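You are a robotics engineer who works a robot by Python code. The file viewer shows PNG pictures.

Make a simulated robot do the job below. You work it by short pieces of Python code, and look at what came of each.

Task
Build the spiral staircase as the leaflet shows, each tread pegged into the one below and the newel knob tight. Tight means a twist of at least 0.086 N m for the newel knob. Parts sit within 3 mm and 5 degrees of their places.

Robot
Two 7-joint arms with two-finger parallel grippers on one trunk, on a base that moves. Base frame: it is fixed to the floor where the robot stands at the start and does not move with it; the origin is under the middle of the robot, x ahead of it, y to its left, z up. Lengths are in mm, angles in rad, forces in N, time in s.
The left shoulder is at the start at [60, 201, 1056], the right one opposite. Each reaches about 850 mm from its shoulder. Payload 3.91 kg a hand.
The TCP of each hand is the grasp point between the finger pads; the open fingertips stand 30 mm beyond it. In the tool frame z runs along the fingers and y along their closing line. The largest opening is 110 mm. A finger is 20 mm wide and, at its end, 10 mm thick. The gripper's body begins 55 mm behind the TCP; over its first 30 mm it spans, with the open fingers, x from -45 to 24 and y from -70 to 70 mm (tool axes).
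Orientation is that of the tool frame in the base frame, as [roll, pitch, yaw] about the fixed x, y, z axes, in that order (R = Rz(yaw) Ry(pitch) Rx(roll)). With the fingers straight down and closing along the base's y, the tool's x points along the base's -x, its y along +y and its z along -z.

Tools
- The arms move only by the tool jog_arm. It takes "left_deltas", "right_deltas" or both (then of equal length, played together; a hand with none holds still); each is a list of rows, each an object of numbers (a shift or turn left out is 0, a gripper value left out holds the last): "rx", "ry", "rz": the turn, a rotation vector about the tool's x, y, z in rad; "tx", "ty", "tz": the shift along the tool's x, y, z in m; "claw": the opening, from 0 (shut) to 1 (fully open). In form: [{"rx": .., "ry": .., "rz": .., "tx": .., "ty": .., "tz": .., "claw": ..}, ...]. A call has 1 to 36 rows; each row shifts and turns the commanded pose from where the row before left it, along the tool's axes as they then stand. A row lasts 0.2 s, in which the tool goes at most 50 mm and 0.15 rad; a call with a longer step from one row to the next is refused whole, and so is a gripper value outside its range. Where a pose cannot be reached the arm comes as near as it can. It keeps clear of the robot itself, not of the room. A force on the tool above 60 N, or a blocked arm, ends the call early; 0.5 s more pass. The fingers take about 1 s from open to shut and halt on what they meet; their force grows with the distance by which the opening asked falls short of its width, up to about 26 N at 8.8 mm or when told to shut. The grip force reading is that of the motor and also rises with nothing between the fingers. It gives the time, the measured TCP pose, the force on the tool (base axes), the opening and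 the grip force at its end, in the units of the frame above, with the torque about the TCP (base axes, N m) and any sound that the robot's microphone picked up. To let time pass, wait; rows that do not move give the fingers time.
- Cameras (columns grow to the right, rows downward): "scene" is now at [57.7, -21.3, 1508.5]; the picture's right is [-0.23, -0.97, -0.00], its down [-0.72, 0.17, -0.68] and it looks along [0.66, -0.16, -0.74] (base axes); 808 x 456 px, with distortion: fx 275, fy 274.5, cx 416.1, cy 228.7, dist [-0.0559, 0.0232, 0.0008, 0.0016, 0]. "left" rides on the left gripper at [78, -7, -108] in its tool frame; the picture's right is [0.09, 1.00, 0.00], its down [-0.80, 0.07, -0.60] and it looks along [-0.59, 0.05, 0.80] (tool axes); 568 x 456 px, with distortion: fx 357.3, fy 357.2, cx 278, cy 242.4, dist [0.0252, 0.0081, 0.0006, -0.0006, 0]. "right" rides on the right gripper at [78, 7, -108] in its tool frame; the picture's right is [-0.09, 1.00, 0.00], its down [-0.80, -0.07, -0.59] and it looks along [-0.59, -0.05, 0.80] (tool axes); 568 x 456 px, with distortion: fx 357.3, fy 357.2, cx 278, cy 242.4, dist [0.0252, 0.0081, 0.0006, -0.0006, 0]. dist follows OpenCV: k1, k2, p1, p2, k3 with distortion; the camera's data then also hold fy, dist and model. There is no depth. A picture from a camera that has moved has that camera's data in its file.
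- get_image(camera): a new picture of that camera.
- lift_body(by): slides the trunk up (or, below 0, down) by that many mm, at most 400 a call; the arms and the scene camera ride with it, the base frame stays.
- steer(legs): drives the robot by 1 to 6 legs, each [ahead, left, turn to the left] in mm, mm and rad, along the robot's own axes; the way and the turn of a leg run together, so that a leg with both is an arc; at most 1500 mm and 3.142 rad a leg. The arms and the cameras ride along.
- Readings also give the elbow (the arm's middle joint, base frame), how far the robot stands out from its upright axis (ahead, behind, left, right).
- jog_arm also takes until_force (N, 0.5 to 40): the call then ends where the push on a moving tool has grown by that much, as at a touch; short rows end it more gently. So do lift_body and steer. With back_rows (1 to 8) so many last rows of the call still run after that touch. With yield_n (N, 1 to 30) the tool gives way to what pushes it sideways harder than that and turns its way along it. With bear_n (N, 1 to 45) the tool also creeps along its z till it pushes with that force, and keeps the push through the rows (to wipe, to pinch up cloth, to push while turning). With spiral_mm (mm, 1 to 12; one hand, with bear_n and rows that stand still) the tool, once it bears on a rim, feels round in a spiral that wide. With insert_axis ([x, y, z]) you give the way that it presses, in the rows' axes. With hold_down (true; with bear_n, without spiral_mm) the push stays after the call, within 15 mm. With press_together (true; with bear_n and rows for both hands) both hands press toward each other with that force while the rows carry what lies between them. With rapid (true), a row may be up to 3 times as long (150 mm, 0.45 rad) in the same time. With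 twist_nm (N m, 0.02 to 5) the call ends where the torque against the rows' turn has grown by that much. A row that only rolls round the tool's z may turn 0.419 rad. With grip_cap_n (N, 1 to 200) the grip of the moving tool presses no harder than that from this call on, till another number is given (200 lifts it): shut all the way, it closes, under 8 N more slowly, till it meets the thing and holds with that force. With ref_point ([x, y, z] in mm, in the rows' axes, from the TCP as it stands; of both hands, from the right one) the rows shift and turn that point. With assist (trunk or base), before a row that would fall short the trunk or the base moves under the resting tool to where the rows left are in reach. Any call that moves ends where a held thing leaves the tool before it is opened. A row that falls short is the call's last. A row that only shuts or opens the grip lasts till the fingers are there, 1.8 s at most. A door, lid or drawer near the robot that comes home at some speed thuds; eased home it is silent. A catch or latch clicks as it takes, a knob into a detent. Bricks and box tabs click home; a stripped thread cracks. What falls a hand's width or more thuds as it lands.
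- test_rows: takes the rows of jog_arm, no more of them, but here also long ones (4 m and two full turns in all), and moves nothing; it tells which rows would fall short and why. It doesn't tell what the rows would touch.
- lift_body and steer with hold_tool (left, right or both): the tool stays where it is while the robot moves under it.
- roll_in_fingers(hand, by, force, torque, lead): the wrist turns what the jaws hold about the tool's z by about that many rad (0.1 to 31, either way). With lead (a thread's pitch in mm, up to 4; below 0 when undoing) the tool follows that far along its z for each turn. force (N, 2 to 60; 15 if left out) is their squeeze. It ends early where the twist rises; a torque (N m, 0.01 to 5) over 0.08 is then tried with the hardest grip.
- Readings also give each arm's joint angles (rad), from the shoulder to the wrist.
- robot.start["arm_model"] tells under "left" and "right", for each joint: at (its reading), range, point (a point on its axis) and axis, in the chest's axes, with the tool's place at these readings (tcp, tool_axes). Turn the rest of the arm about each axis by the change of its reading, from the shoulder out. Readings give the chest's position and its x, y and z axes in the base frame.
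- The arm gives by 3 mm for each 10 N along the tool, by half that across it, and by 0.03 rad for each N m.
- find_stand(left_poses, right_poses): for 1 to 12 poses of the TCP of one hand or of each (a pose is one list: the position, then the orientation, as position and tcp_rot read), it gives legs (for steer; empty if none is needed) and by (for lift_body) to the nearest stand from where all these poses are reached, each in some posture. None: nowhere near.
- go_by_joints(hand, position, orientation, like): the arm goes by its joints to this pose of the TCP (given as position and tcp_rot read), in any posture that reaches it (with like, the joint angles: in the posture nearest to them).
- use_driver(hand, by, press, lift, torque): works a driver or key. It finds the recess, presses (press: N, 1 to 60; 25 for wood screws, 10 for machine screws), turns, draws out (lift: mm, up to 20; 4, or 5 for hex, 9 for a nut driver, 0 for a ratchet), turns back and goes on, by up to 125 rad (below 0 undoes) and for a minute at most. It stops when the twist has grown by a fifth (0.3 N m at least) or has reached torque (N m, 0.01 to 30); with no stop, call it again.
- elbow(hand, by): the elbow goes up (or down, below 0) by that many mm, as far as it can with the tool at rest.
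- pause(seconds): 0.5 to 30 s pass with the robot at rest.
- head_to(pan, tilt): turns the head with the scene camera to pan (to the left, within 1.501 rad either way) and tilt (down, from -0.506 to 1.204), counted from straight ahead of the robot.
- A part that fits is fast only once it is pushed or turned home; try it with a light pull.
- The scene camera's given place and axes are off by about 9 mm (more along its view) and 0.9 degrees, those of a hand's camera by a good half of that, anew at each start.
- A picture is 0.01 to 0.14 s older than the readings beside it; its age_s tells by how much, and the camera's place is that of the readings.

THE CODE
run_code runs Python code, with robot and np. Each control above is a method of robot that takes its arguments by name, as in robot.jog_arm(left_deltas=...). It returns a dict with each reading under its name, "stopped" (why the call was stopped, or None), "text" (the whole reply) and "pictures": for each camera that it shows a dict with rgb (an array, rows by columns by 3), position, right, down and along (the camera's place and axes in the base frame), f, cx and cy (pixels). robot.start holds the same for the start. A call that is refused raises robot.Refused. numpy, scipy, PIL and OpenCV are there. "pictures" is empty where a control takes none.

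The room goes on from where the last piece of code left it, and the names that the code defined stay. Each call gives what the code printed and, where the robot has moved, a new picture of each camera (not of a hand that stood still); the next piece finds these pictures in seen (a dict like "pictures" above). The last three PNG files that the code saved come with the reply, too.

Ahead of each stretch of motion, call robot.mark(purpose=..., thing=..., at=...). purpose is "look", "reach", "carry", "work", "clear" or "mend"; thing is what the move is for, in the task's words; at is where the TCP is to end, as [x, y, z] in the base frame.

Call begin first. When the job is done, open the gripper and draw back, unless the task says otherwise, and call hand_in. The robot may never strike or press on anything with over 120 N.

Request:
begin()

```text
The code runs in /workdir/runs/start0.
clock: 0.0
left_position: [439.2, 66.0, 1070.1]
left_tcp_rot: [3.14, -0.001, -3.14]
left_wrist_force: [0.6, 0.9, 0.5]
left_torque: [-0.01, 0.02, 0.0]
left_grip_width: 109.9
left_grasp_force: 0.0
left_joint angles: [-0.557, 0.464, -0.093, 1.578, -0.283, 1.276, 0.576]
left_elbow: [190.9, 229.1, 1365.3]
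right_position: [372.5, -244.9, 1123.2]
right_tcp_rot: [3.141, 0.0, 3.14]
right_wrist_force: [-0.4, -0.6, -0.2]
right_torque: [-0.03, 0.01, -0.01]
right_grip_width: 109.9
right_grasp_force: 0.0
right_joint angles: [0.086, 0.03, 0.262, 1.754, -0.356, 1.429, 0.241]
right_elbow: [69.5, -317.8, 1376.3]
trunk travel left (down, up): [-500.0, 90.0]
robot x, y, heading: [-1.3, -5.7, 0.0]
stands out: [492.0, 287.0, 297.0, 387.0]
chest position: [2.1, 0.1, 1055.7]
chest axes: [[1.0, 0.0, -0.0015], [0.0, 1.0, 0.0005], [0.0015, -0.0005, 1.0]]
head pan, tilt: [-0.237, 0.827]
at 0 s; pictures: scene, right, left
```

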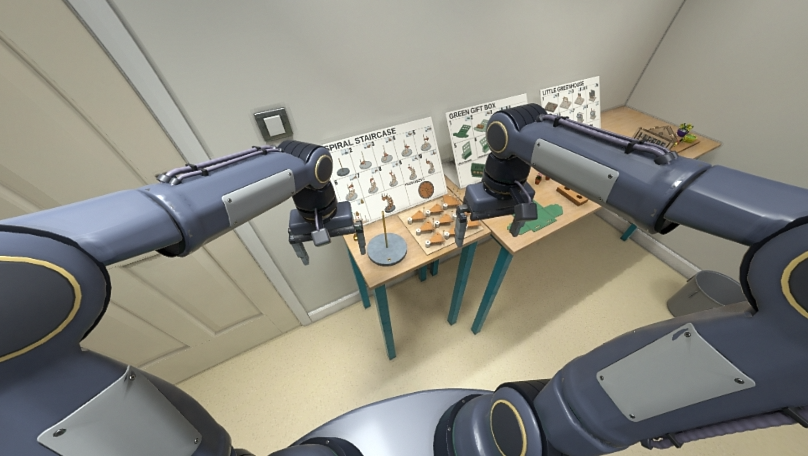

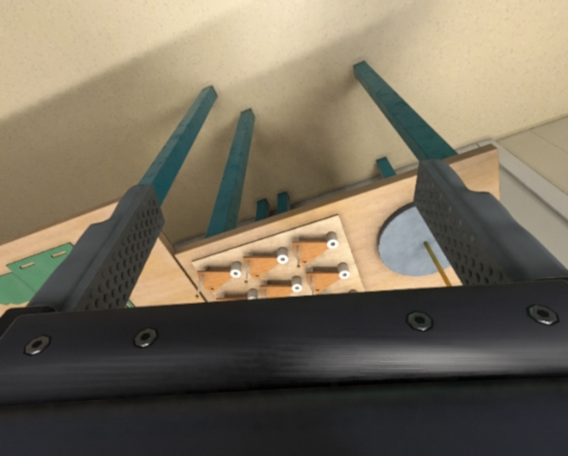

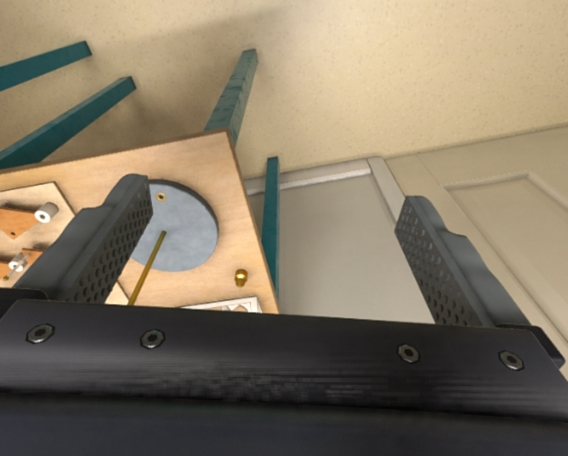

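```python
from PIL import Image
import cv2
print(robot.start.keys())
for k,v in robot.start.items():
    if k not in('pictures','text'): print(k,v)
p=robot.get_image(camera='scene')
print(p.keys())
P=p['pictures']['scene']
print({k:v for k,v in P.items() if k!='rgb'})
def crop(rgb,box,s,name):
    im=Image.fromarray(np.asarray(rgb).astype(np.uint8)).crop(box)
    im=im.resize((int(im.width*s),int(im.height*s)),Image.LANCZOS); im.save(name)
crop(P['rgb'],(310,105,490,295),6,'a.png')
```

```text
dict_keys(['stopped', 'text', 'clock', 'left_position', 'left_tcp_rot', 'left_wrist_force', 'left_torque', 'left_grip_width', 'left_grasp_force', 'left_joint angles', 'left_elbow', 'right_position', 'right_tcp_rot', 'right_wrist_force', 'right_torque', 'right_grip_width', 'right_grasp_force', 'right_joint angles', 'right_elbow', 'trunk travel left (down, up)', 'robot x, y, heading', 'stands out', 'chest position', 'chest axes', 'head pan, tilt', 'pictures', 'arm_model'])
stopped None
clock 0.0
left_position [439.2, 66.0, 1070.1]
left_tcp_rot [3.14, -0.001, -3.14]
left_wrist_force [0.6, 0.9, 0.5]
left_torque [-0.01, 0.02, 0.0]
left_grip_width 109.9
left_grasp_force 0.0
left_joint angles [-0.557, 0.464, -0.093, 1.578, -0.283, 1.276, 0.576]
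left_elbow [190.9, 229.1, 1365.3]
right_position [372.5, -244.9, 1123.2]
right_tcp_rot [3.141, 0.0, 3.14]
right_wrist_force [-0.4, -0.6, -0.2]
right_torque [-0.03, 0.01, -0.01]
right_grip_width 109.9
right_grasp_force 0.0
right_joint angles [0.086, 0.03, 0.262, 1.754, -0.356, 1.429, 0.241]
right_elbow [69.5, -317.8, 1376.3]
trunk travel left (down, up) [-500.0, 90.0]
robot x, y, heading [-1.3, -5.7, 0.0]
stands out [492.0, 287.0, 297.0, 387.0]
chest position [2.1, 0.1, 1055.7]
chest axes [[1.0, 0.0, -0.0015], [0.0, 1.0, 0.0005], [0.0015, -0.0005, 1.0]]
head pan, tilt [-0.237, 0.827]
arm_model {'left': {'at': [-0.55624, 0.46356, -0.09285, 1.57725, -0.28205, 1.27618, 0.57561], 'range': [[-2.25147, 2.25147], [-1.46608, 2.05949], [-2.56563, 2.56563], [0.03491, 2.6529], [-2.86234, 2.86234], [-2.00713, 2.00713], [-3.00197, 3.00197]], 'point': [[58.7, 146.6, -150.9], [58.5, 201.9, 0.2], [96.8, 210.6, 93.7], [186.3, 230.8, 311.8], [266.5, 178.7, 283.0], [437.0, 68.2, 221.8], [437.1, 68.2, 151.8]], 'axis': [[-0.0014, 0.3433, 0.9392], [0.5284, 0.7977, -0.2908], [-0.3784, -0.0854, -0.9217], [0.4556, 0.8496, -0.2658], [-0.8033, 0.521, 0.2884], [0.5443, 0.8389, 0.0007], [-0.002, 0.0005, 1.0]], 'slides': [False, False, False, False, False, False, False], 'tcp': [437.4, 68.1, 16.8], 'tool_axes': [[-1.0, -0.0001, -0.002], [-0.0001, 1.0, -0.0005], [0.002, -0.0005, -1.0]]}, 'right': {'at': [0.08587, 0.03054, 0.26267, 1.75458, -0.3564, 1.42925, 0.24173], 'range': [[-2.25147, 2.25147], [-1.46608, 2.05949], [-2.56563, 2.56563], [0.03491, 2.6529], [-2.86234, 2.86234], [-2.00713, 2.00713], [-3.00197, 3.00197]], 'point': [[58.7, -145.8, -150.8], [58.5, -200.9, 0.4], [61.4, -235.9, 95.5], [68.3, -317.5, 317.5], [164.3, -294.0, 303.7], [368.4, -244.0, 274.4], [368.7, -244.1, 204.4]], 'axis': [[0.0014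, 0.3425, -0.9395], [0.0853, 0.9361, 0.3413], [0.029, -0.3448, 0.9383], [-0.1761, 0.9222, 0.3443], [0.9621, 0.2353, -0.1381], [-0.2378, 0.9713, -0.0014], [0.0032, -0.0007, -1.0]], 'slides': [False, False, False, False, False, False, False], 'tcp': [369.1, -244.2, 69.4], 'tool_axes': [[-1.0, 0.0016, -0.0032], [0.0016, 1.0, -0.0007], [0.0032, -0.0007, -1.0]]}}
dict_keys(['stopped', 'text', 'taken', 'pictures'])
{'position': array([  57.7,  -21.3, 1508.5]), 'right': array([-2.343e-01, -9.722e-01, -1.000e-04]), 'down': array([-0.7163,  0.1727, -0.6761]), 'along': array([ 0.6573, -0.1584, -0.7368]), 'f': 275.0, 'cx': 416.1, 'cy': 228.7, 'fy': 274.5, 'dist': array([-0.0559,  0.0232,  0.0008,  0.0016,  0.    ]), 'model': 'radial', 'age_s': 0.098}
at 0 s; pictures: a.png
```

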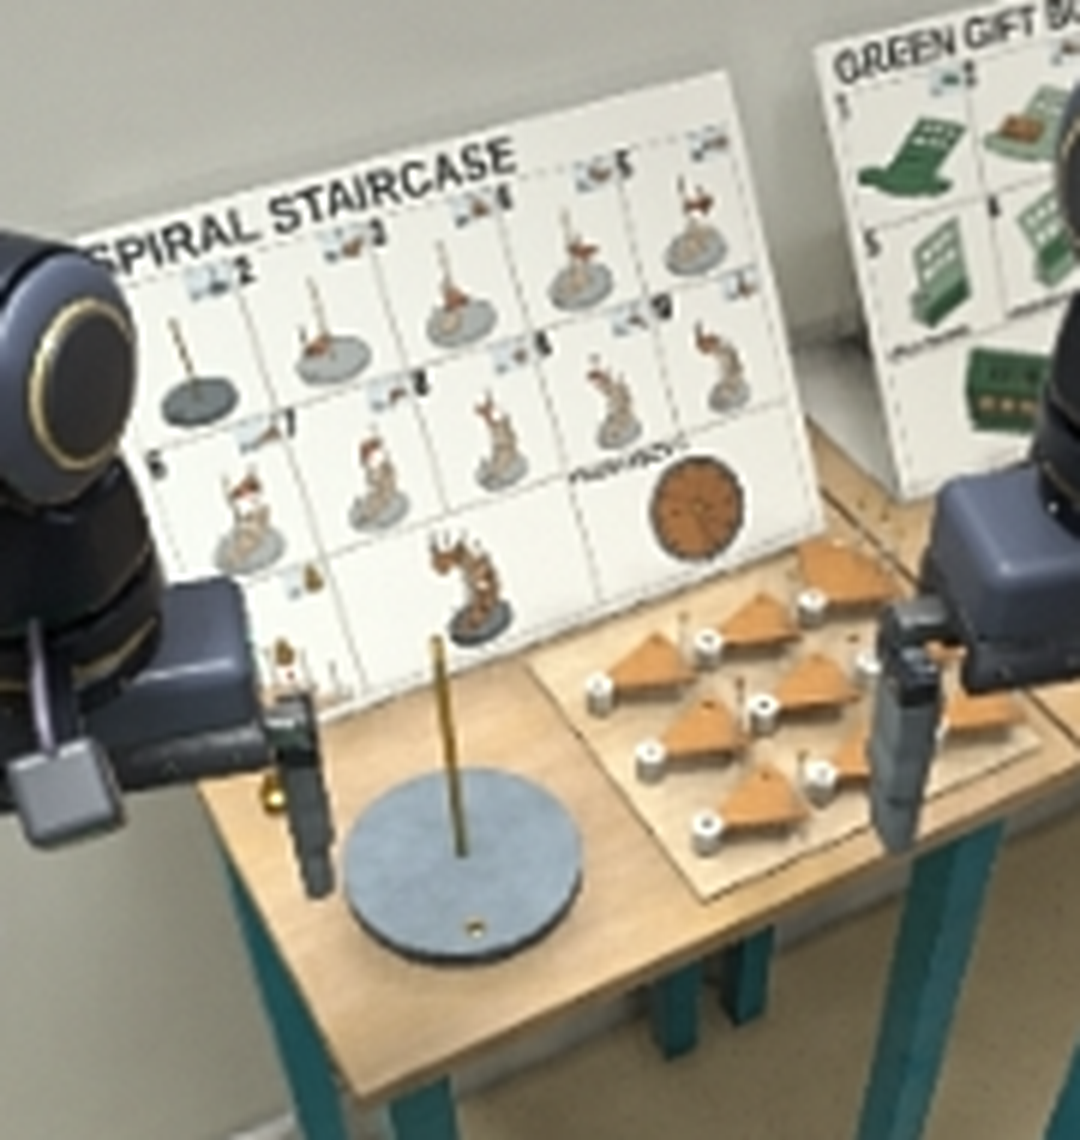

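```python
from scipy.spatial.transform import Rotation as Rot
def K(P): return np.array([[P['f'],0,P['cx']],[0,P.get('fy',P['f']),P['cy']],[0,0,1.]])
def CR(P):
    M=np.array([P['right'],P['down'],P['along']],float)
    u,s,vt=np.linalg.svd(M); return u@vt
def ray(P,uv):
    x=cv2.undistortPoints(np.array([[uv]],float),K(P),np.array(P['dist'],float))[0,0]
    d=CR(P).T@np.array([x[0],x[1],1]); return np.array(P['position'],float),d/np.linalg.norm(d)
def onz(P,uv,z):
    o,d=ray(P,uv); return o+d*(z-o[2])/d[2]
def proj(P,X):
    X=np.atleast_2d(np.array(X,float)); c=(X-np.array(P['position']))@CR(P).T
    return cv2.projectPoints(c,np.zeros(3),np.zeros(3),K(P),np.array(P['dist'],float))[0][:,0]
def tri(obs):
    A=np.zeros((3,3));b=np.zeros(3);rs=[]
    for P,uv in obs:
        o,d=ray(P,uv);M=np.eye(3)-np.outer(d,d);A+=M;b+=M@o;rs.append((o,M))
    X=np.linalg.solve(A,b); return X,[round(float(np.linalg.norm(M@(X-o))),1) for o,M in rs]
def pic(c): return robot.get_image(camera=c)['pictures'][c]
S0=P;L0=pic('left');R0=pic('right')
np.set_printoptions(precision=2,suppress=True,linewidth=150)
crop(L0['rgb'],(0,110,300,330),4,'b.png')
crop(R0['rgb'],(160,130,520,320),4,'c.png')
def sc(x,y): return (310+x/6-.5,105+y/6-.5)
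print('pole foot',tri([(S0,sc(462,855)),(L0,(164,232)),(R0,(426,243))]))
print('hole',tri([(S0,sc(476,927)),(L0,(161,196))]))
print('corner',tri([(S0,sc(358,1098)),(L0,(226,131)),(R0,(497,147))]))
print('knob',tri([(S0,sc(274,797)),(L0,(241,276))]))
```

```text
pole foot (array([617.07, -56.2 , 823.31]), [3.2, 3.7, 1.5])
hole (array([580.91, -59.06, 804.97]), [1.6, 1.6])
corner (array([493.16,  16.25, 803.37]), [1.5, 4.8, 4.1])
knob (array([698.54,  37.58, 804.46]), [2.2, 2.2])
at 0 s; pictures: b.png, c.png
```

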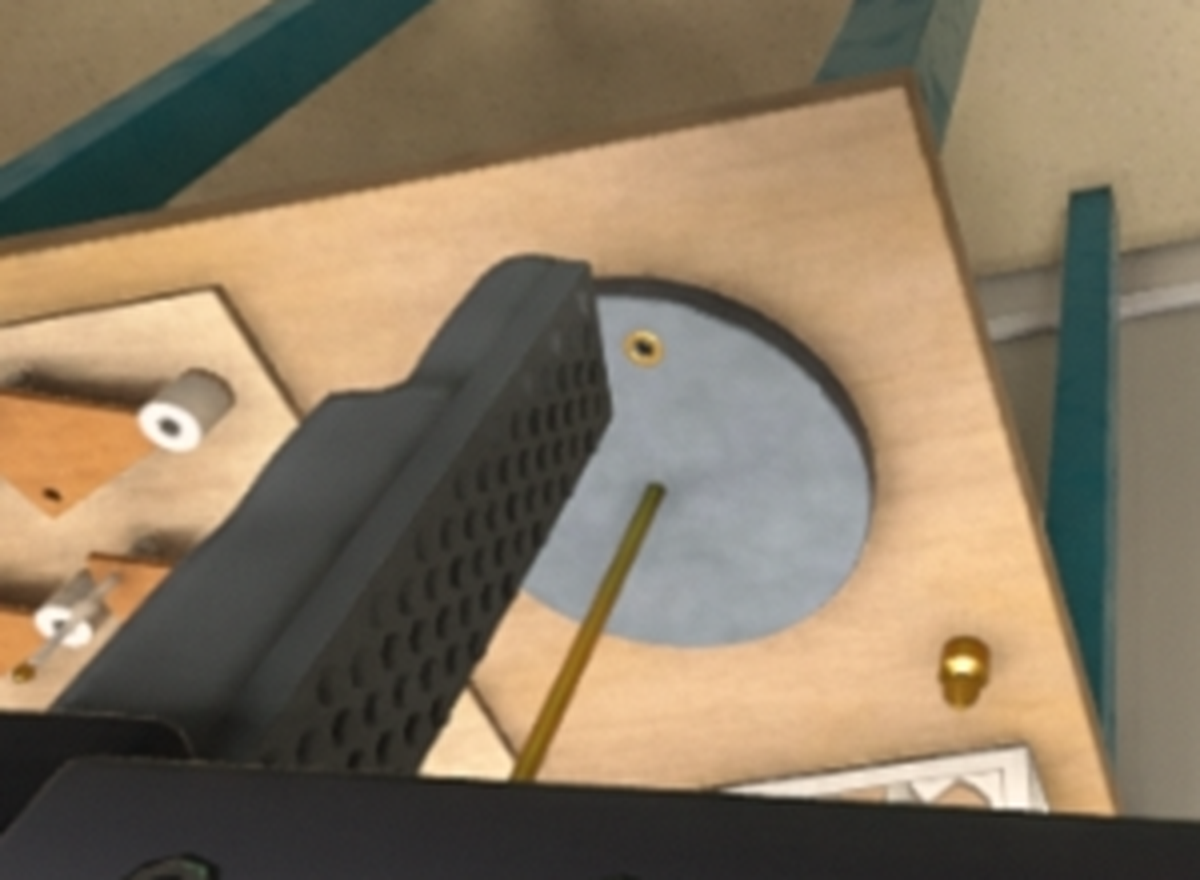

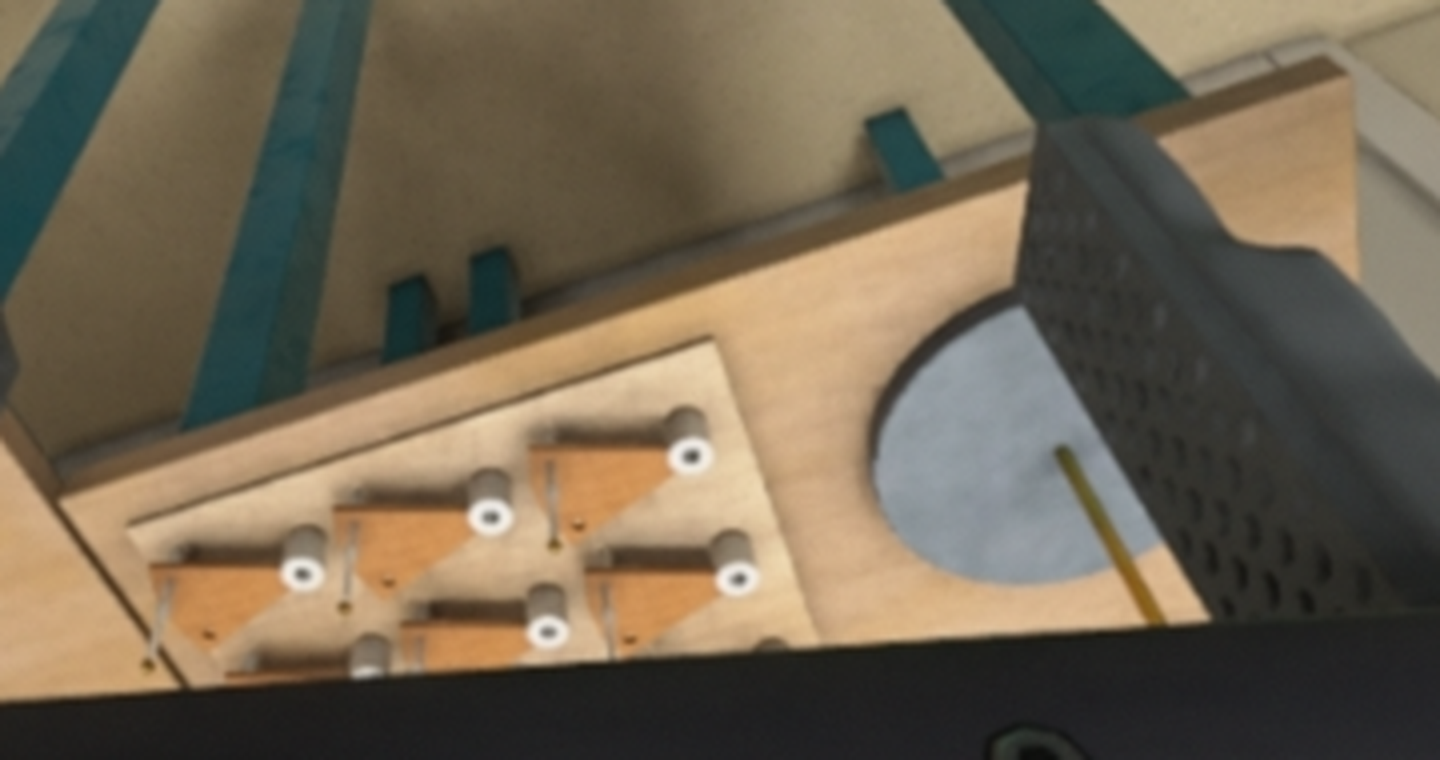

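```python
for n,uv in dict(cFL=(358,1098),edge=(1080,755),cBL=(195,785),trayFL=(703,900),trayBL=(525,665),trayFR=(1040,745),leafBL=(325,725),leafBR=(825,530)).items():
    print(n,onz(S0,sc(*uv),795))
def rc(x,y): return (160+x/4-.5,130+y/4-.5)
print(tri([(S0,sc(703,900)),(R0,rc(712,340)),(L0,(218/4,110+288/4))]))
print(tri([(S0,sc(706,826)),(R0,rc(690,456)),(L0,(170/4,110+427/4))]))
print(tri([(S0,sc(650,752)),(R0,rc(737,578)),(L0,(62/4,110+625/4))]))
print(tri([(S0,sc(820,772)),(R0,rc(490,516))]))
for uv in [(706,826),(650,752),(599,686),(820,772),(762,705),(708,640),(868,662),(810,600)]:
    print(onz(S0,sc(*uv),820))
o,d=ray(S0,sc(437,637))
for z in (950,970,990): print('poletop',onz(S0,sc(437,637),z))
crop(S0['rgb'],(250,60,650,400),3,'a.png')
```

```text
cFL [497.21  15.52 795.  ]
edge [ 626.28 -423.4   795.  ]
cBL [724.07  82.11 795.  ]
trayFL [ 575.6 -181.3  795. ]
trayBL [ 775.9  -121.86  795.  ]
trayFR [ 639.22 -403.65  795.  ]
leafBL [754.03   3.59 795.  ]
leafBR [ 855.24 -340.81  795.  ]
(array([ 572.17, -178.57,  802.69]), [2.1, 2.4, 3.8])
(array([ 604.61, -188.72,  825.96]), [3.0, 1.8, 4.6])
(array([ 608.68, -172.22,  894.28]), [15.2, 10.9, 14.3])
(array([ 625.25, -261.03,  823.85]), [0.1, 0.1])
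[ 605.59 -190.31  820.  ]
[ 665.45 -173.76  820.  ]
[ 723.32 -157.21  820.  ]
[ 628.54 -262.39  820.  ]
[ 686.07 -245.64  820.  ]
[ 745.94 -229.46  820.  ]
[ 705.48 -316.98  820.  ]
[ 765.67 -299.95  820.  ]
poletop [649.24 -61.75 950.  ]
poletop [628.06 -60.3  970.  ]
poletop [606.88 -58.85 990.  ]
at 0 s; pictures: a.png
```

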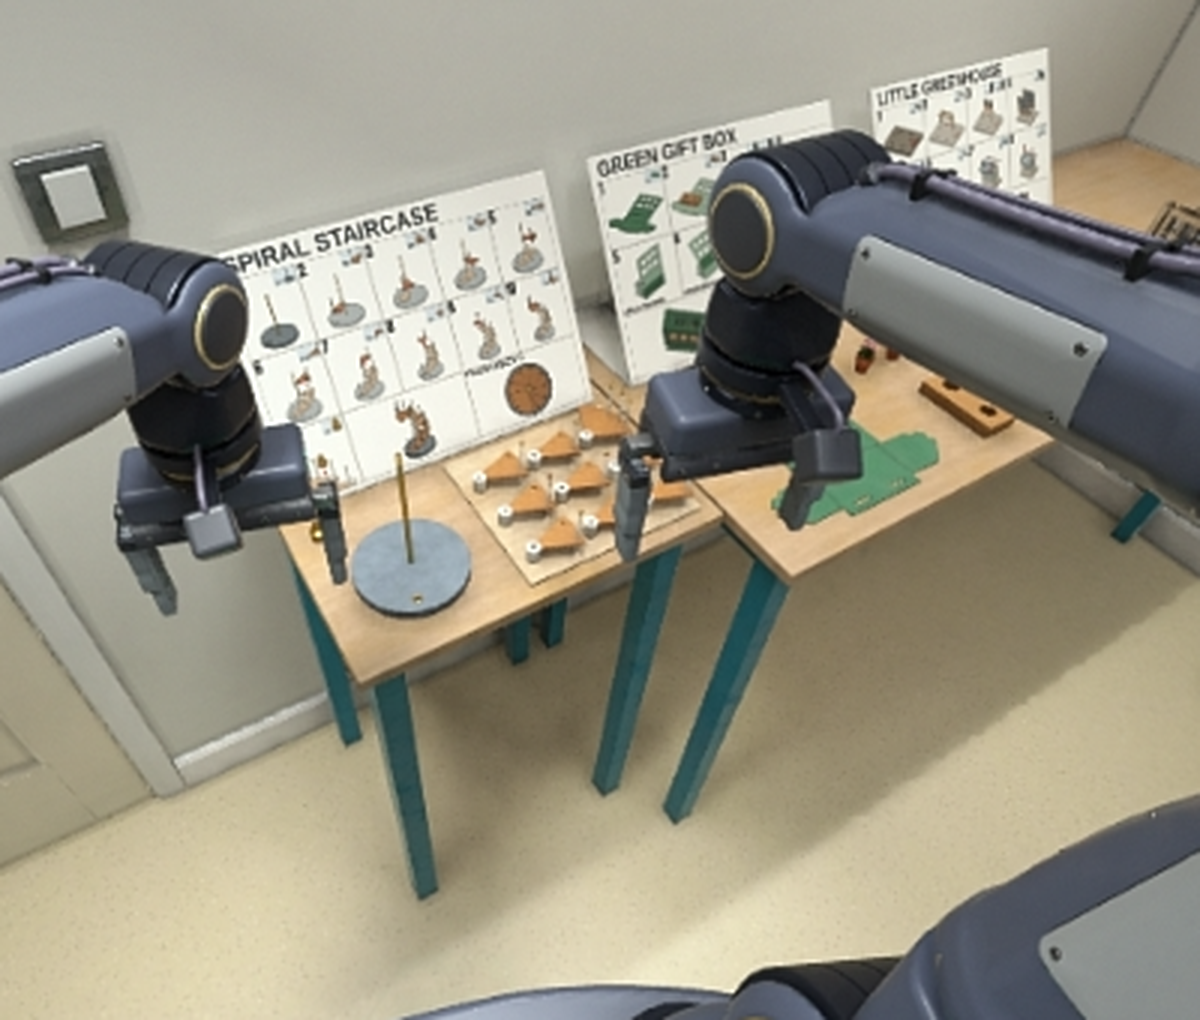

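```python
crop(R0['rgb'],(270,215,360,280),14,'c.png')
z=825
hub=onz(R0,rc(690,456),z)
for n,uv in dict(hole=(578,524),bal=(549,460),c1=(530,447),c2=(572,543),hubL=(668,456),hubR=(713,456)).items():
    q=onz(R0,rc(*uv),z-1)-hub; print(n,q,np.hypot(*q[:2]),np.degrees(np.arctan2(q[1],q[0])))
for zz in (850,860,870,880): print(zz,onz(R0,rc(555,544),zz)-hub)
for zz in (800,805,810): print(zz,onz(R0,rc(548,432),zz)-hub, onz(R0,rc(686,424),zz)-hub)
print(onz(S0,(250+790/3,60+580/3),795))
```

```text
hole [ 28.42 -41.    -1.  ] 49.887195483790045 -55.27149244495151
bal [ -1.99 -49.9   -1.  ] 49.93587832450817 -92.27851708680672
c1 [ -8.34 -56.25  -1.  ] 56.8675355626095 -98.42916946114433
c2 [ 37.36 -43.66  -1.  ] 57.461995819800016 -49.44448339392889
hubL [ 0.05 -7.66 -1.  ] 7.662911796175659 -89.59218438916918
hubR [ 1.49  8.25 -1.  ] 8.388987689750186 79.73766153676672
850 [ 15.22 -49.92  25.  ]
860 [  6.74 -49.9   35.  ]
870 [ -1.75 -49.87  45.  ]
880 [-10.23 -49.85  55.  ]
800 [  3.03 -49.55 -25.  ] [  4.     1.55 -25.  ]
805 [ -0.58 -49.54 -20.  ] [  0.38   0.96 -20.  ]
810 [ -4.19 -49.54 -15.  ] [ -3.24   0.38 -15.  ]
[ 513.31 -458.04  795.  ]
at 0 s; pictures: c.png
```

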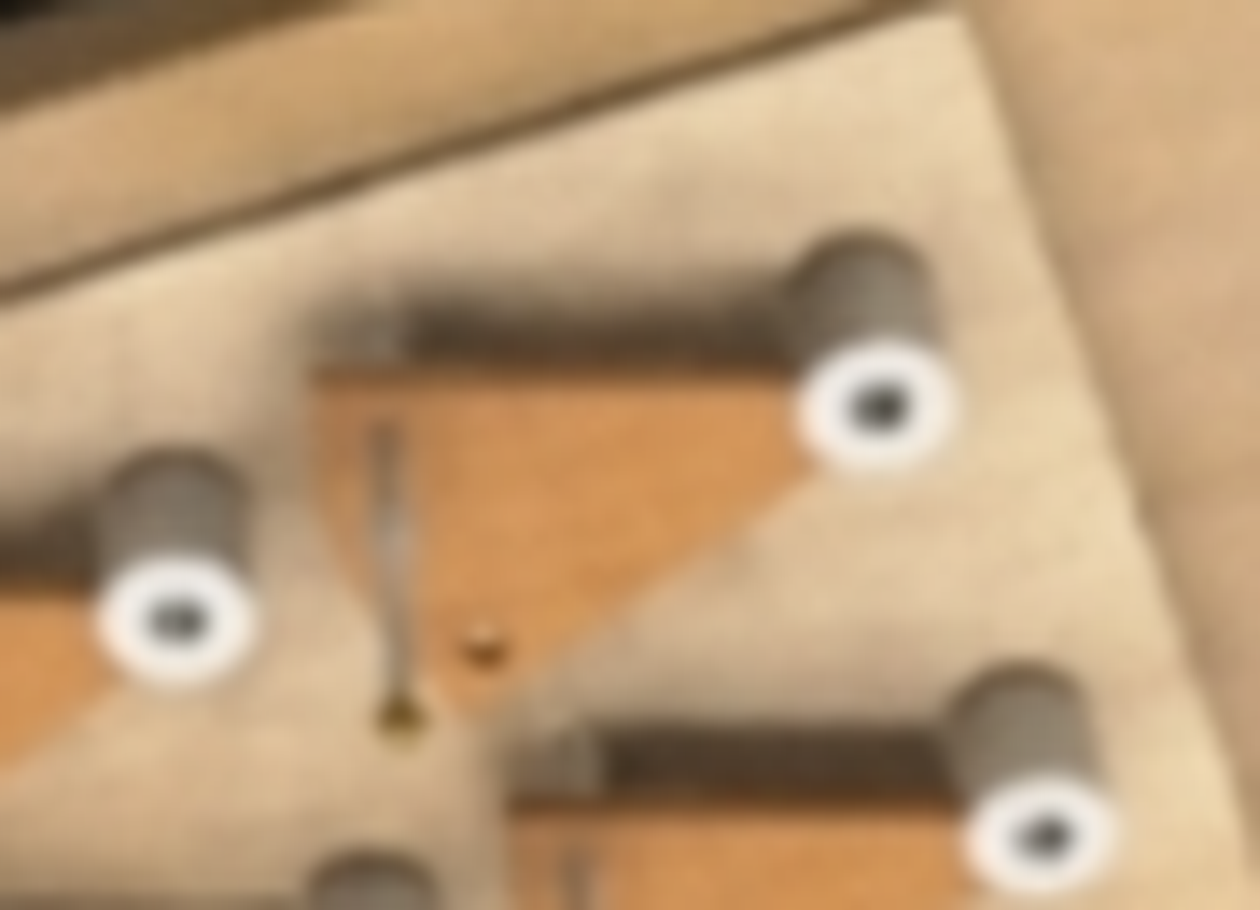

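```python
TH=0.286
U=np.array([np.cos(TH),np.sin(TH),0]);V=np.array([-np.sin(TH),np.cos(TH),0]);Z=np.array([0,0,1.])
def T(u,v,z): return u*U+v*V+z*Z
def iT(X): X=np.array(X,float); return np.array([X@U,X@V,X[2]])
goal=T(110,-200,0)[:2]-np.array([-1.3,-5.7])
A=np.array([[np.sin(TH),-(1-np.cos(TH))],[1-np.cos(TH),np.sin(TH)]])/TH
al=np.linalg.solve(A,goal); print(al)
robot.mark(purpose='reach',thing='treads',at=[float(x) for x in T(484,-439,1123)])
r=robot.steer(legs=[[float(al[0]),float(al[1]),TH]])
print(r['text'])
```

```text
[ 139.96 -177.43]
clock: 2.0
left_position: [562.8, 32.3, 1071.2]
left_tcp_rot: [3.139, -0.002, -2.856]
left_wrist_force: [-0.1, 0.3, 0.8]
left_torque: [0.03, -0.01, 0.01]
left_grip_width: 109.9
left_grasp_force: 0.0
left_joint angles: [-0.557, 0.464, -0.093, 1.576, -0.281, 1.278, 0.576]
left_elbow: [273.9, 119.6, 1368.0]
right_position: [585.7, -286.2, 1123.2]
right_tcp_rot: [3.14, -0.002, -2.857]
right_wrist_force: [-0.7, -0.2, -0.6]
right_torque: [0.01, 0.01, 0.0]
right_grip_width: 109.9
right_grasp_force: 0.1
right_joint angles: [0.087, 0.031, 0.262, 1.754, -0.356, 1.429, 0.241]
right_elbow: [318.8, -440.9, 1371.3]
trunk travel left (down, up): [-500.0, 90.0]
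robot x, y, heading: [161.4, -156.4, 0.286]
stands out: [493.0, 287.0, 297.0, 387.0]
chest position: [161.9, -155.0, 1056.7]
chest axes: [[0.9599, 0.2802, -0.0017], [-0.2802, 0.9599, 0.0007], [0.0018, -0.0002, 1.0]]
head pan, tilt: [-0.237, 0.827]
at 2 s; pictures: scene, right, left
```

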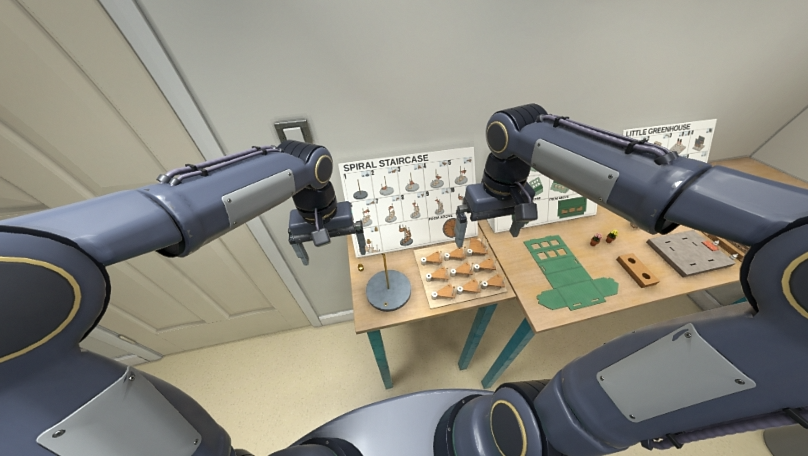

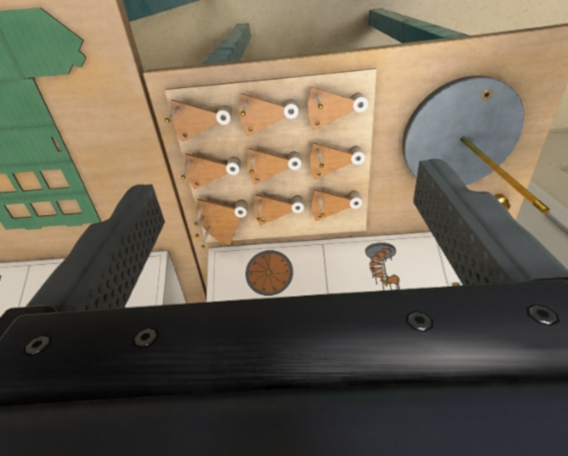

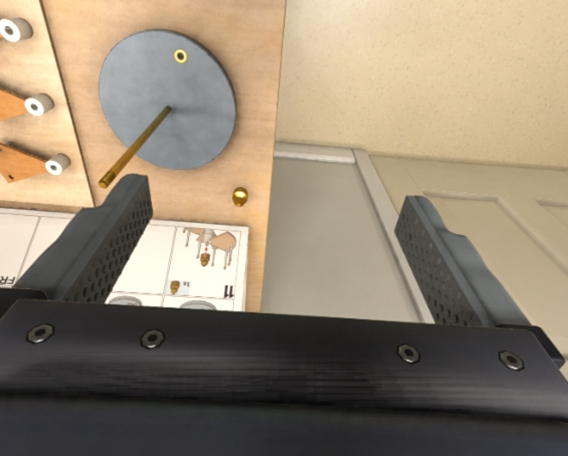

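```python
def picn(c,n=4):
    ps=[pic(c) for i in range(n)]
    P=dict(ps[-1]);P['rgb']=np.mean([np.asarray(p['rgb'],float) for p in ps],0);return P
S1=picn('scene');L1=picn('left');R1=picn('right')
def crop(rgb,box,s,name,rot=0):
    x0,y0,x1,y1=[int(b) for b in box]
    im=Image.fromarray(np.clip(np.asarray(rgb),0,255).astype(np.uint8)).crop((x0,y0,x1,y1))
    im=im.resize((int(im.width*s),int(im.height*s)),Image.LANCZOS)
    if rot: im=im.rotate(rot)
    im.save(name)
crop(S1['rgb'],(330,140,520,320),7,'a.png')
crop(R1['rgb'],(150,60,420,305),5,'b.png')
crop(L1['rgb'],(0,15,290,315),4,'c.png')
```

```text
at 2 s; pictures: a.png, b.png, c.png
```

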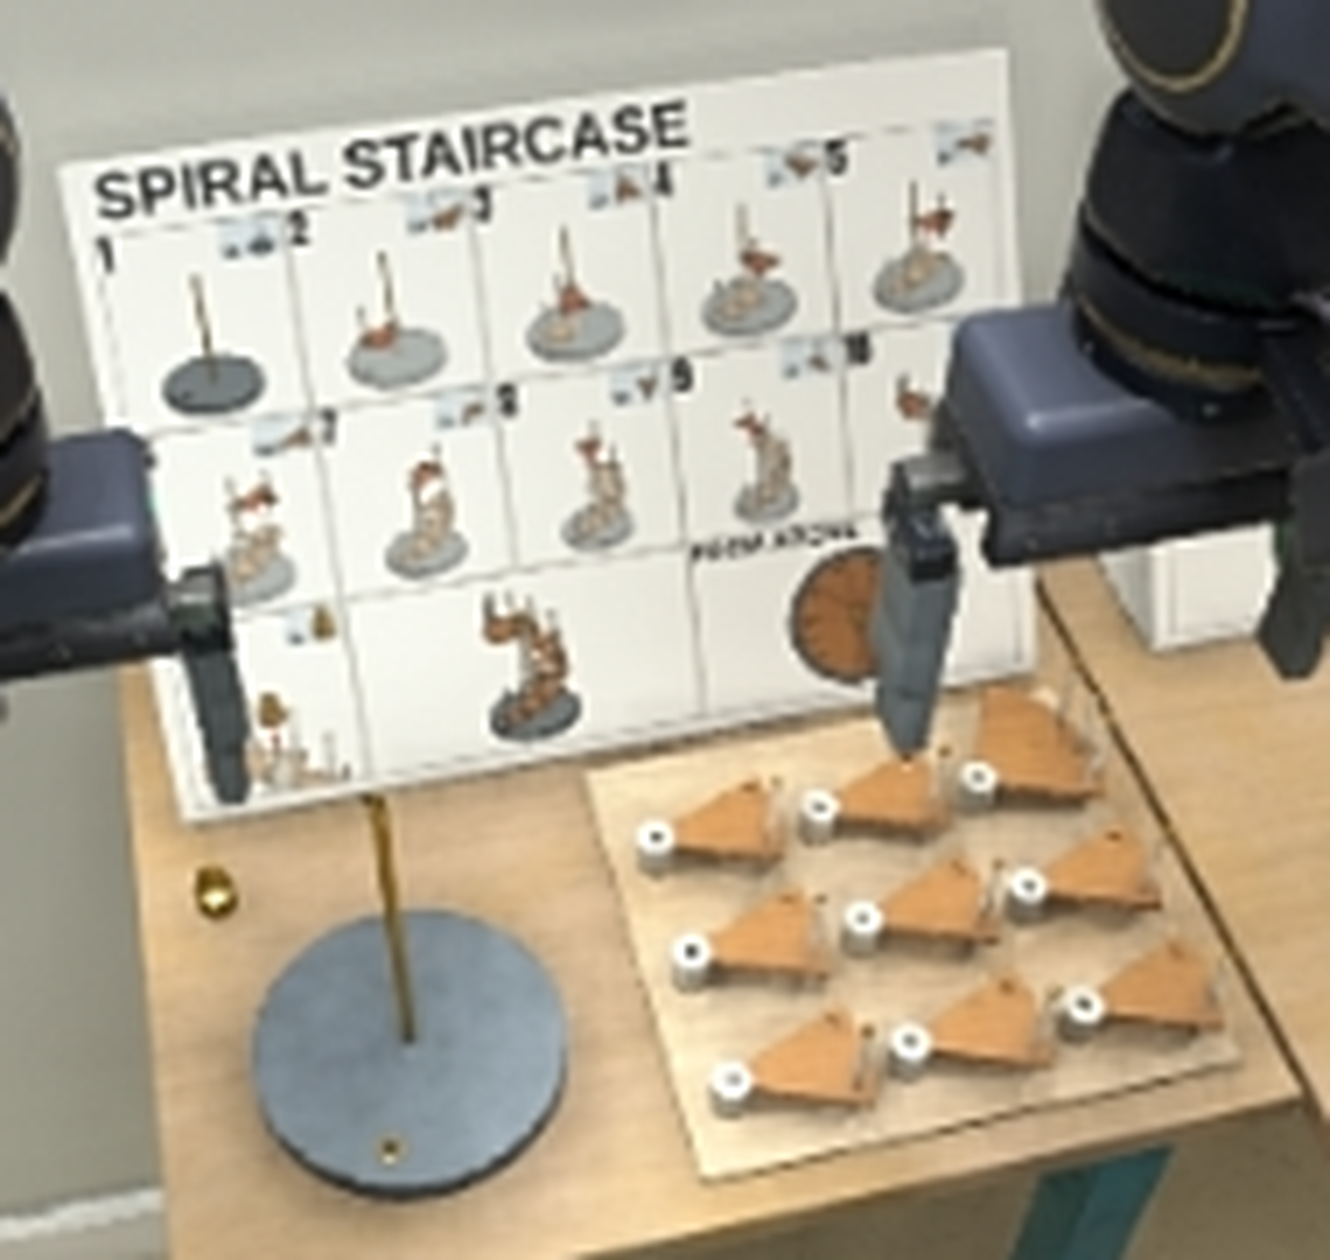

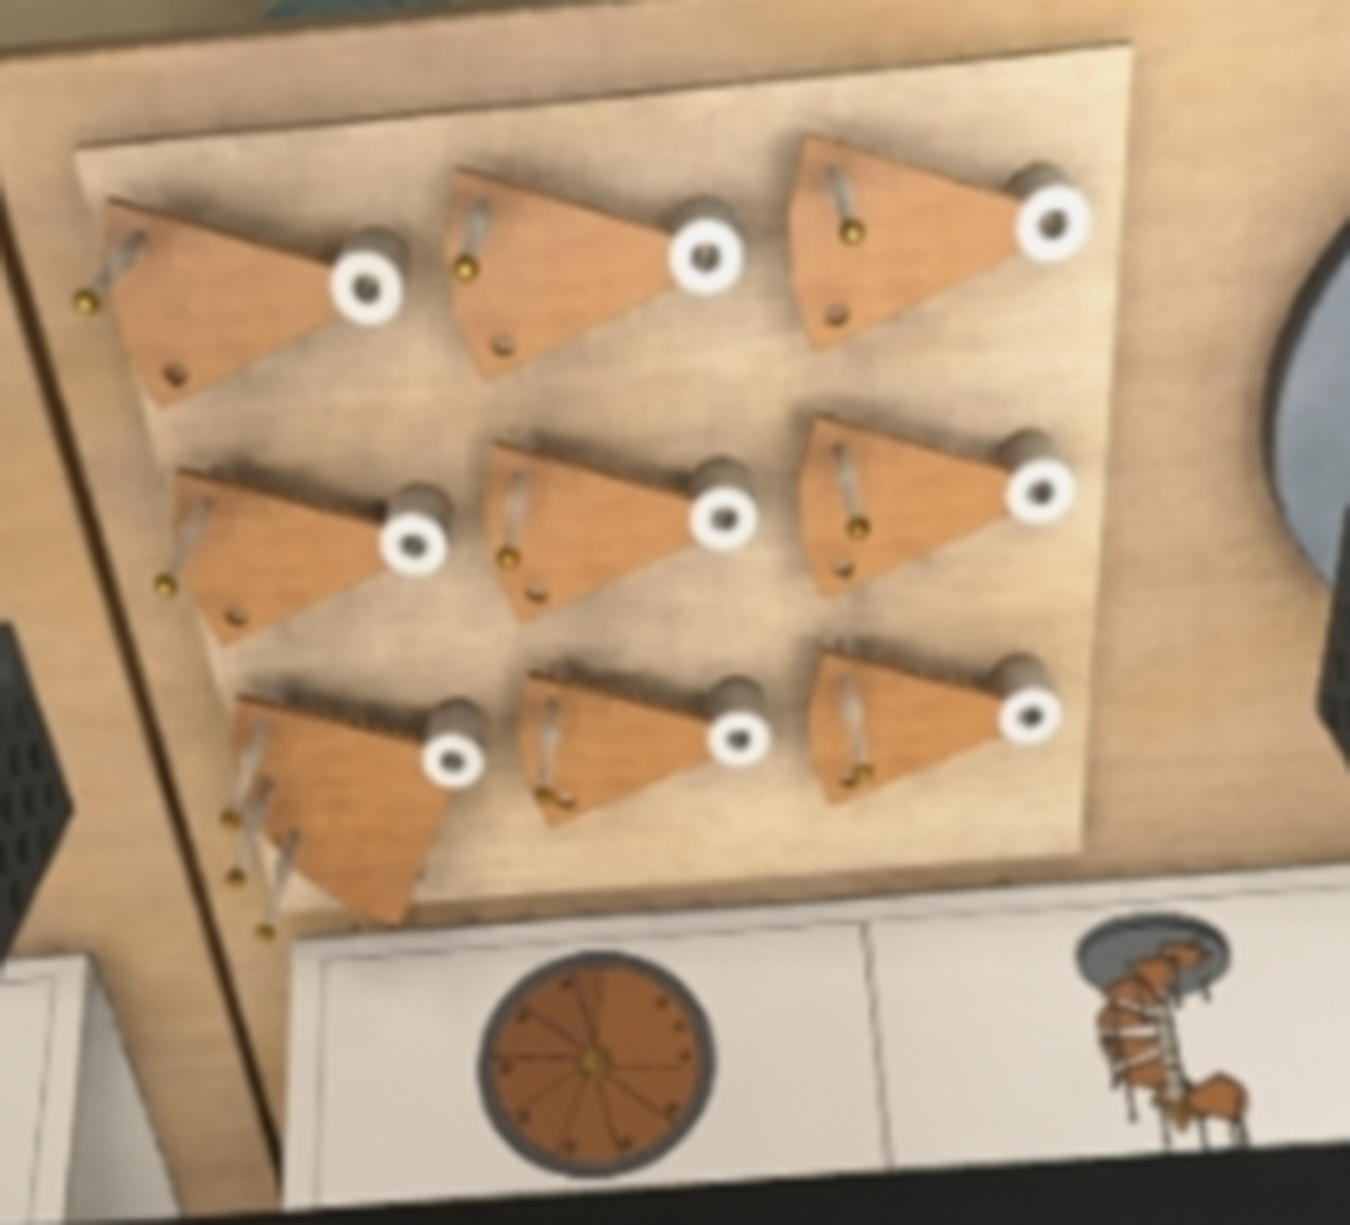

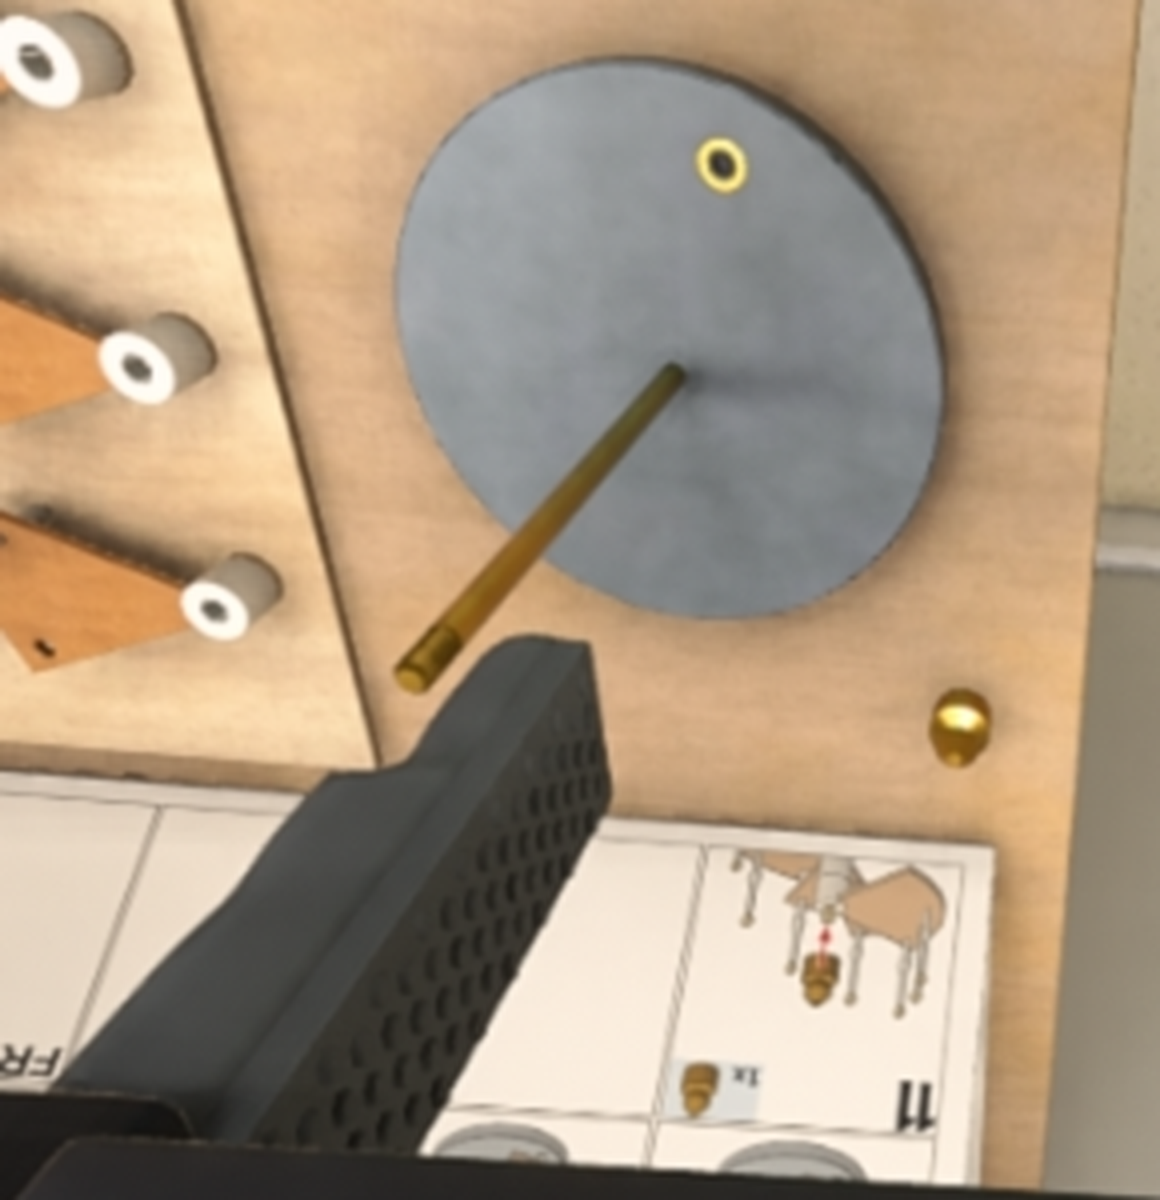

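```python
from scipy import ndimage as ndi
from scipy.optimize import least_squares
def uncrop(box,s): return lambda x,y:(box[0]+(x+.5)/s-.5,box[1]+(y+.5)/s-.5)
s1=uncrop((330,140),7);r1=uncrop((150,60),5);l1=uncrop((0,15),4)
def hubfit(P,uv,rad=11,up=8):
    # ellipse of the white top face, by its blue channel
    x0,y0=int(uv[0]-rad),int(uv[1]-rad);x0=max(x0,0);y0=max(y0,0)
    a=np.asarray(P['rgb'],np.float32)[y0:y0+2*rad+1,x0:x0+2*rad+1,2]
    b=cv2.resize(a,None,fx=up,fy=up,interpolation=cv2.INTER_CUBIC)
    th=np.percentile(b,97)*0.78
    m=ndi.binary_fill_holes(b>th);lab,n=ndi.label(m)
    k=lab[int((uv[1]-y0+.5)*up),int((uv[0]-x0+.5)*up)]
    c=max(cv2.findContours((lab==k).astype(np.uint8),cv2.RETR_EXTERNAL,cv2.CHAIN_APPROX_NONE)[0],key=len)
    (cx,cy),(w,h),an=cv2.fitEllipse(c)
    return (x0+(cx+.5)/up-.5,y0+(cy+.5)/up-.5),(w/up,h/up)
# tread index: row (0 front) *3 + column (0 left)
hubR=[(1053,224),(706,257),(366,288),(1041,492),(723,518),(413,544),(1030,716),(738,739),(452,761)]
hubS=[(731,1081),(909,1042),(1083,1004),(691,951),(862,919),(1027,886),(655,836),(818,807),(978,778)]
ballR=[(852,232),(466,268),(86,301),(858,527),(508,558),(165,585),(863,771),(545,796),(231,818)]
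holeR=[(836,315),(503,346),(176,375),(843,568),(536,593),(236,616),(850,781),(565,802)]
footR=[(834,172),(484,206),(141,238),(841,450),(521,476),(206,503),(848,678),(554,702),(262,726)]
obs={}
for i in range(9):
    uv,wh=hubfit(R1,r1(*hubR[i]));obs['hub%d'%i]=[('R1',uv),('S1',s1(*hubS[i]))];print(i,np.array(uv),np.array(r1(*hubR[i])),np.array(wh))
for i,xy in ((3,(137,367)),(6,(213,609))): obs['hub%d'%i].append(('L1',hubfit(L1,l1(*xy),14)[0]))
obs['hub0'].append(('L1',l1(35,62)))
for i,xy in ((0,(690,456)),(1,(490,516)),(2,(302,573)),(3,(737,578)),(4,(547,631))):
    obs['hub%d'%i].append(('R0',hubfit(R0,rc(*xy),9)[0]))
obs['hub0'].append(('L0',hubfit(L0,(170/4,110+427/4),11)[0]))
obs['ptop']=[('L1',l1(411,679)),('R1',(546,209)),('S1',s1(374,797)),('S0',sc(437,637))]
obs['pfoot']=[('L1',l1(675,373)),('R1',(464,141)),('S1',s1(408,1040)),('S0',sc(462,853)),('L0',(656/4-.4,110+491/4-.4)),('R0',rc(1062,452))]
obs['bhole']=[('L1',l1(721,164)),('R1',(487,95)),('S1',s1(389,1148)),('S0',sc(476,927)),('L0',(644/4-.4,110+348/4-.4))]
obs['ball0']=[('R1',r1(*ballR[0])),('R0',rc(555,544)),('L0',(22/4-.4,110+672/4-.4)),('S1',s1(868,1031))]
obs['ball1']=[('R1',r1(*ballR[1])),('R0',rc(344,606))]
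obs['ball2']=[('R1',r1(*ballR[2])),('R0',rc(148,663))]
obs['hole0']=[('R1',r1(*holeR[0])),('R0',rc(578,524)),('L0',(52/4-.4,110+494/4-.4))]
obs['trayFL']=[('R1',r1(1133,44)),('R0',rc(713,342)),('L0',(218/4-.4,110+290/4-.4)),('S1',s1(703,1178))]
obs['trayBL']=[('R1',r1(1081,853)),('L1',l1(378,768)),('S1',s1(585,772))]
obs['leafBL']=[('L1',l1(995,848)),('S1',s1(186,826)),('L0',(1027/4,110+746/4))]
PP=dict(S0=S0,S1=S1,L0=L0,L1=L1,R0=R0,R1=R1)
for k,o in obs.items():
    X,e=tri([(PP[c],uv) for c,uv in o]);print(k,iT(X),e)
crop(R1['rgb'],(440,70,568,230),7,'a.png')
crop(L1['rgb'],(215,170,265,220),16,'b.png')
crop(np.asarray(S1['rgb'])*1.5,(440,95,570,255),8,'c.png')
```

```text
0 [360.73 104.51] [360.2 104.4] [14.55 16.22]
1 [290.81 111.11] [290.8 111. ] [14.15 14.73]
2 [222.85 117.29] [222.8 117.2] [13.13 14.79]
3 [358.23 158.05] [357.8 158. ] [12.49 14.36]
4 [294.4  163.57] [294.2 163.2] [12.52 12.91]
5 [232.24 168.67] [232.2 168.4] [11.74 13.08]
6 [355.86 203.  ] [355.6 202.8] [10.92 12.55]
7 [297.47 207.57] [297.2 207.4] [10.75 11.79]
8 [240.06 211.72] [240.  211.8] [ 9.93 11.65]
hub0 [ 527.27 -352.3   826.71] [3.1, 2.3, 3.4, 2.8, 3.1]
hub1 [ 525.67 -428.    824.36] [1.9, 0.2, 1.8]
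hub2 [ 525.77 -504.27  823.7 ] [2.4, 0.6, 1.8]
hub3 [ 588.8  -352.29  825.6 ] [2.0, 1.9, 3.2, 2.7]
hub4 [ 587.42 -428.19  824.65] [1.5, 0.9, 2.3]
hub5 [ 592.1  -507.95  813.34] [0.5, 0.5]
hub6 [ 650.97 -353.81  824.62] [1.5, 1.6, 2.6]
hub7 [ 650.67 -429.79  821.24] [0.6, 0.6]
hub8 [ 654.79 -508.5   813.17] [0.7, 0.7]
ptop [ 578.73 -231.61  979.83] [3.8, 2.3, 1.4, 2.1]
pfoot [ 579.52 -230.05  819.75] [3.1, 1.1, 2.9, 2.5, 3.0, 3.7]
bhole [ 533.41 -216.03  817.79] [3.2, 3.2, 0.9, 2.7, 2.9]
ball0 [ 529.59 -398.92  863.8 ] [18.1, 11.5, 43.9, 15.1]
ball1 [ 510.15 -476.42  868.21] [1.5, 1.5]
ball2 [ 510.17 -553.39  867.31] [1.9, 1.9]
hole0 [ 541.68 -399.66  826.02] [2.6, 2.4, 3.5]
trayFL [ 497.22 -332.95  805.25] [3.2, 2.4, 4.1, 1.7]
trayBL [ 709.39 -334.42  803.97] [1.4, 2.4, 2.9]
leafBL [ 726.46 -150.62  800.66] [1.5, 4.0, 3.0]
at 2 s; pictures: a.png, b.png, c.png
```

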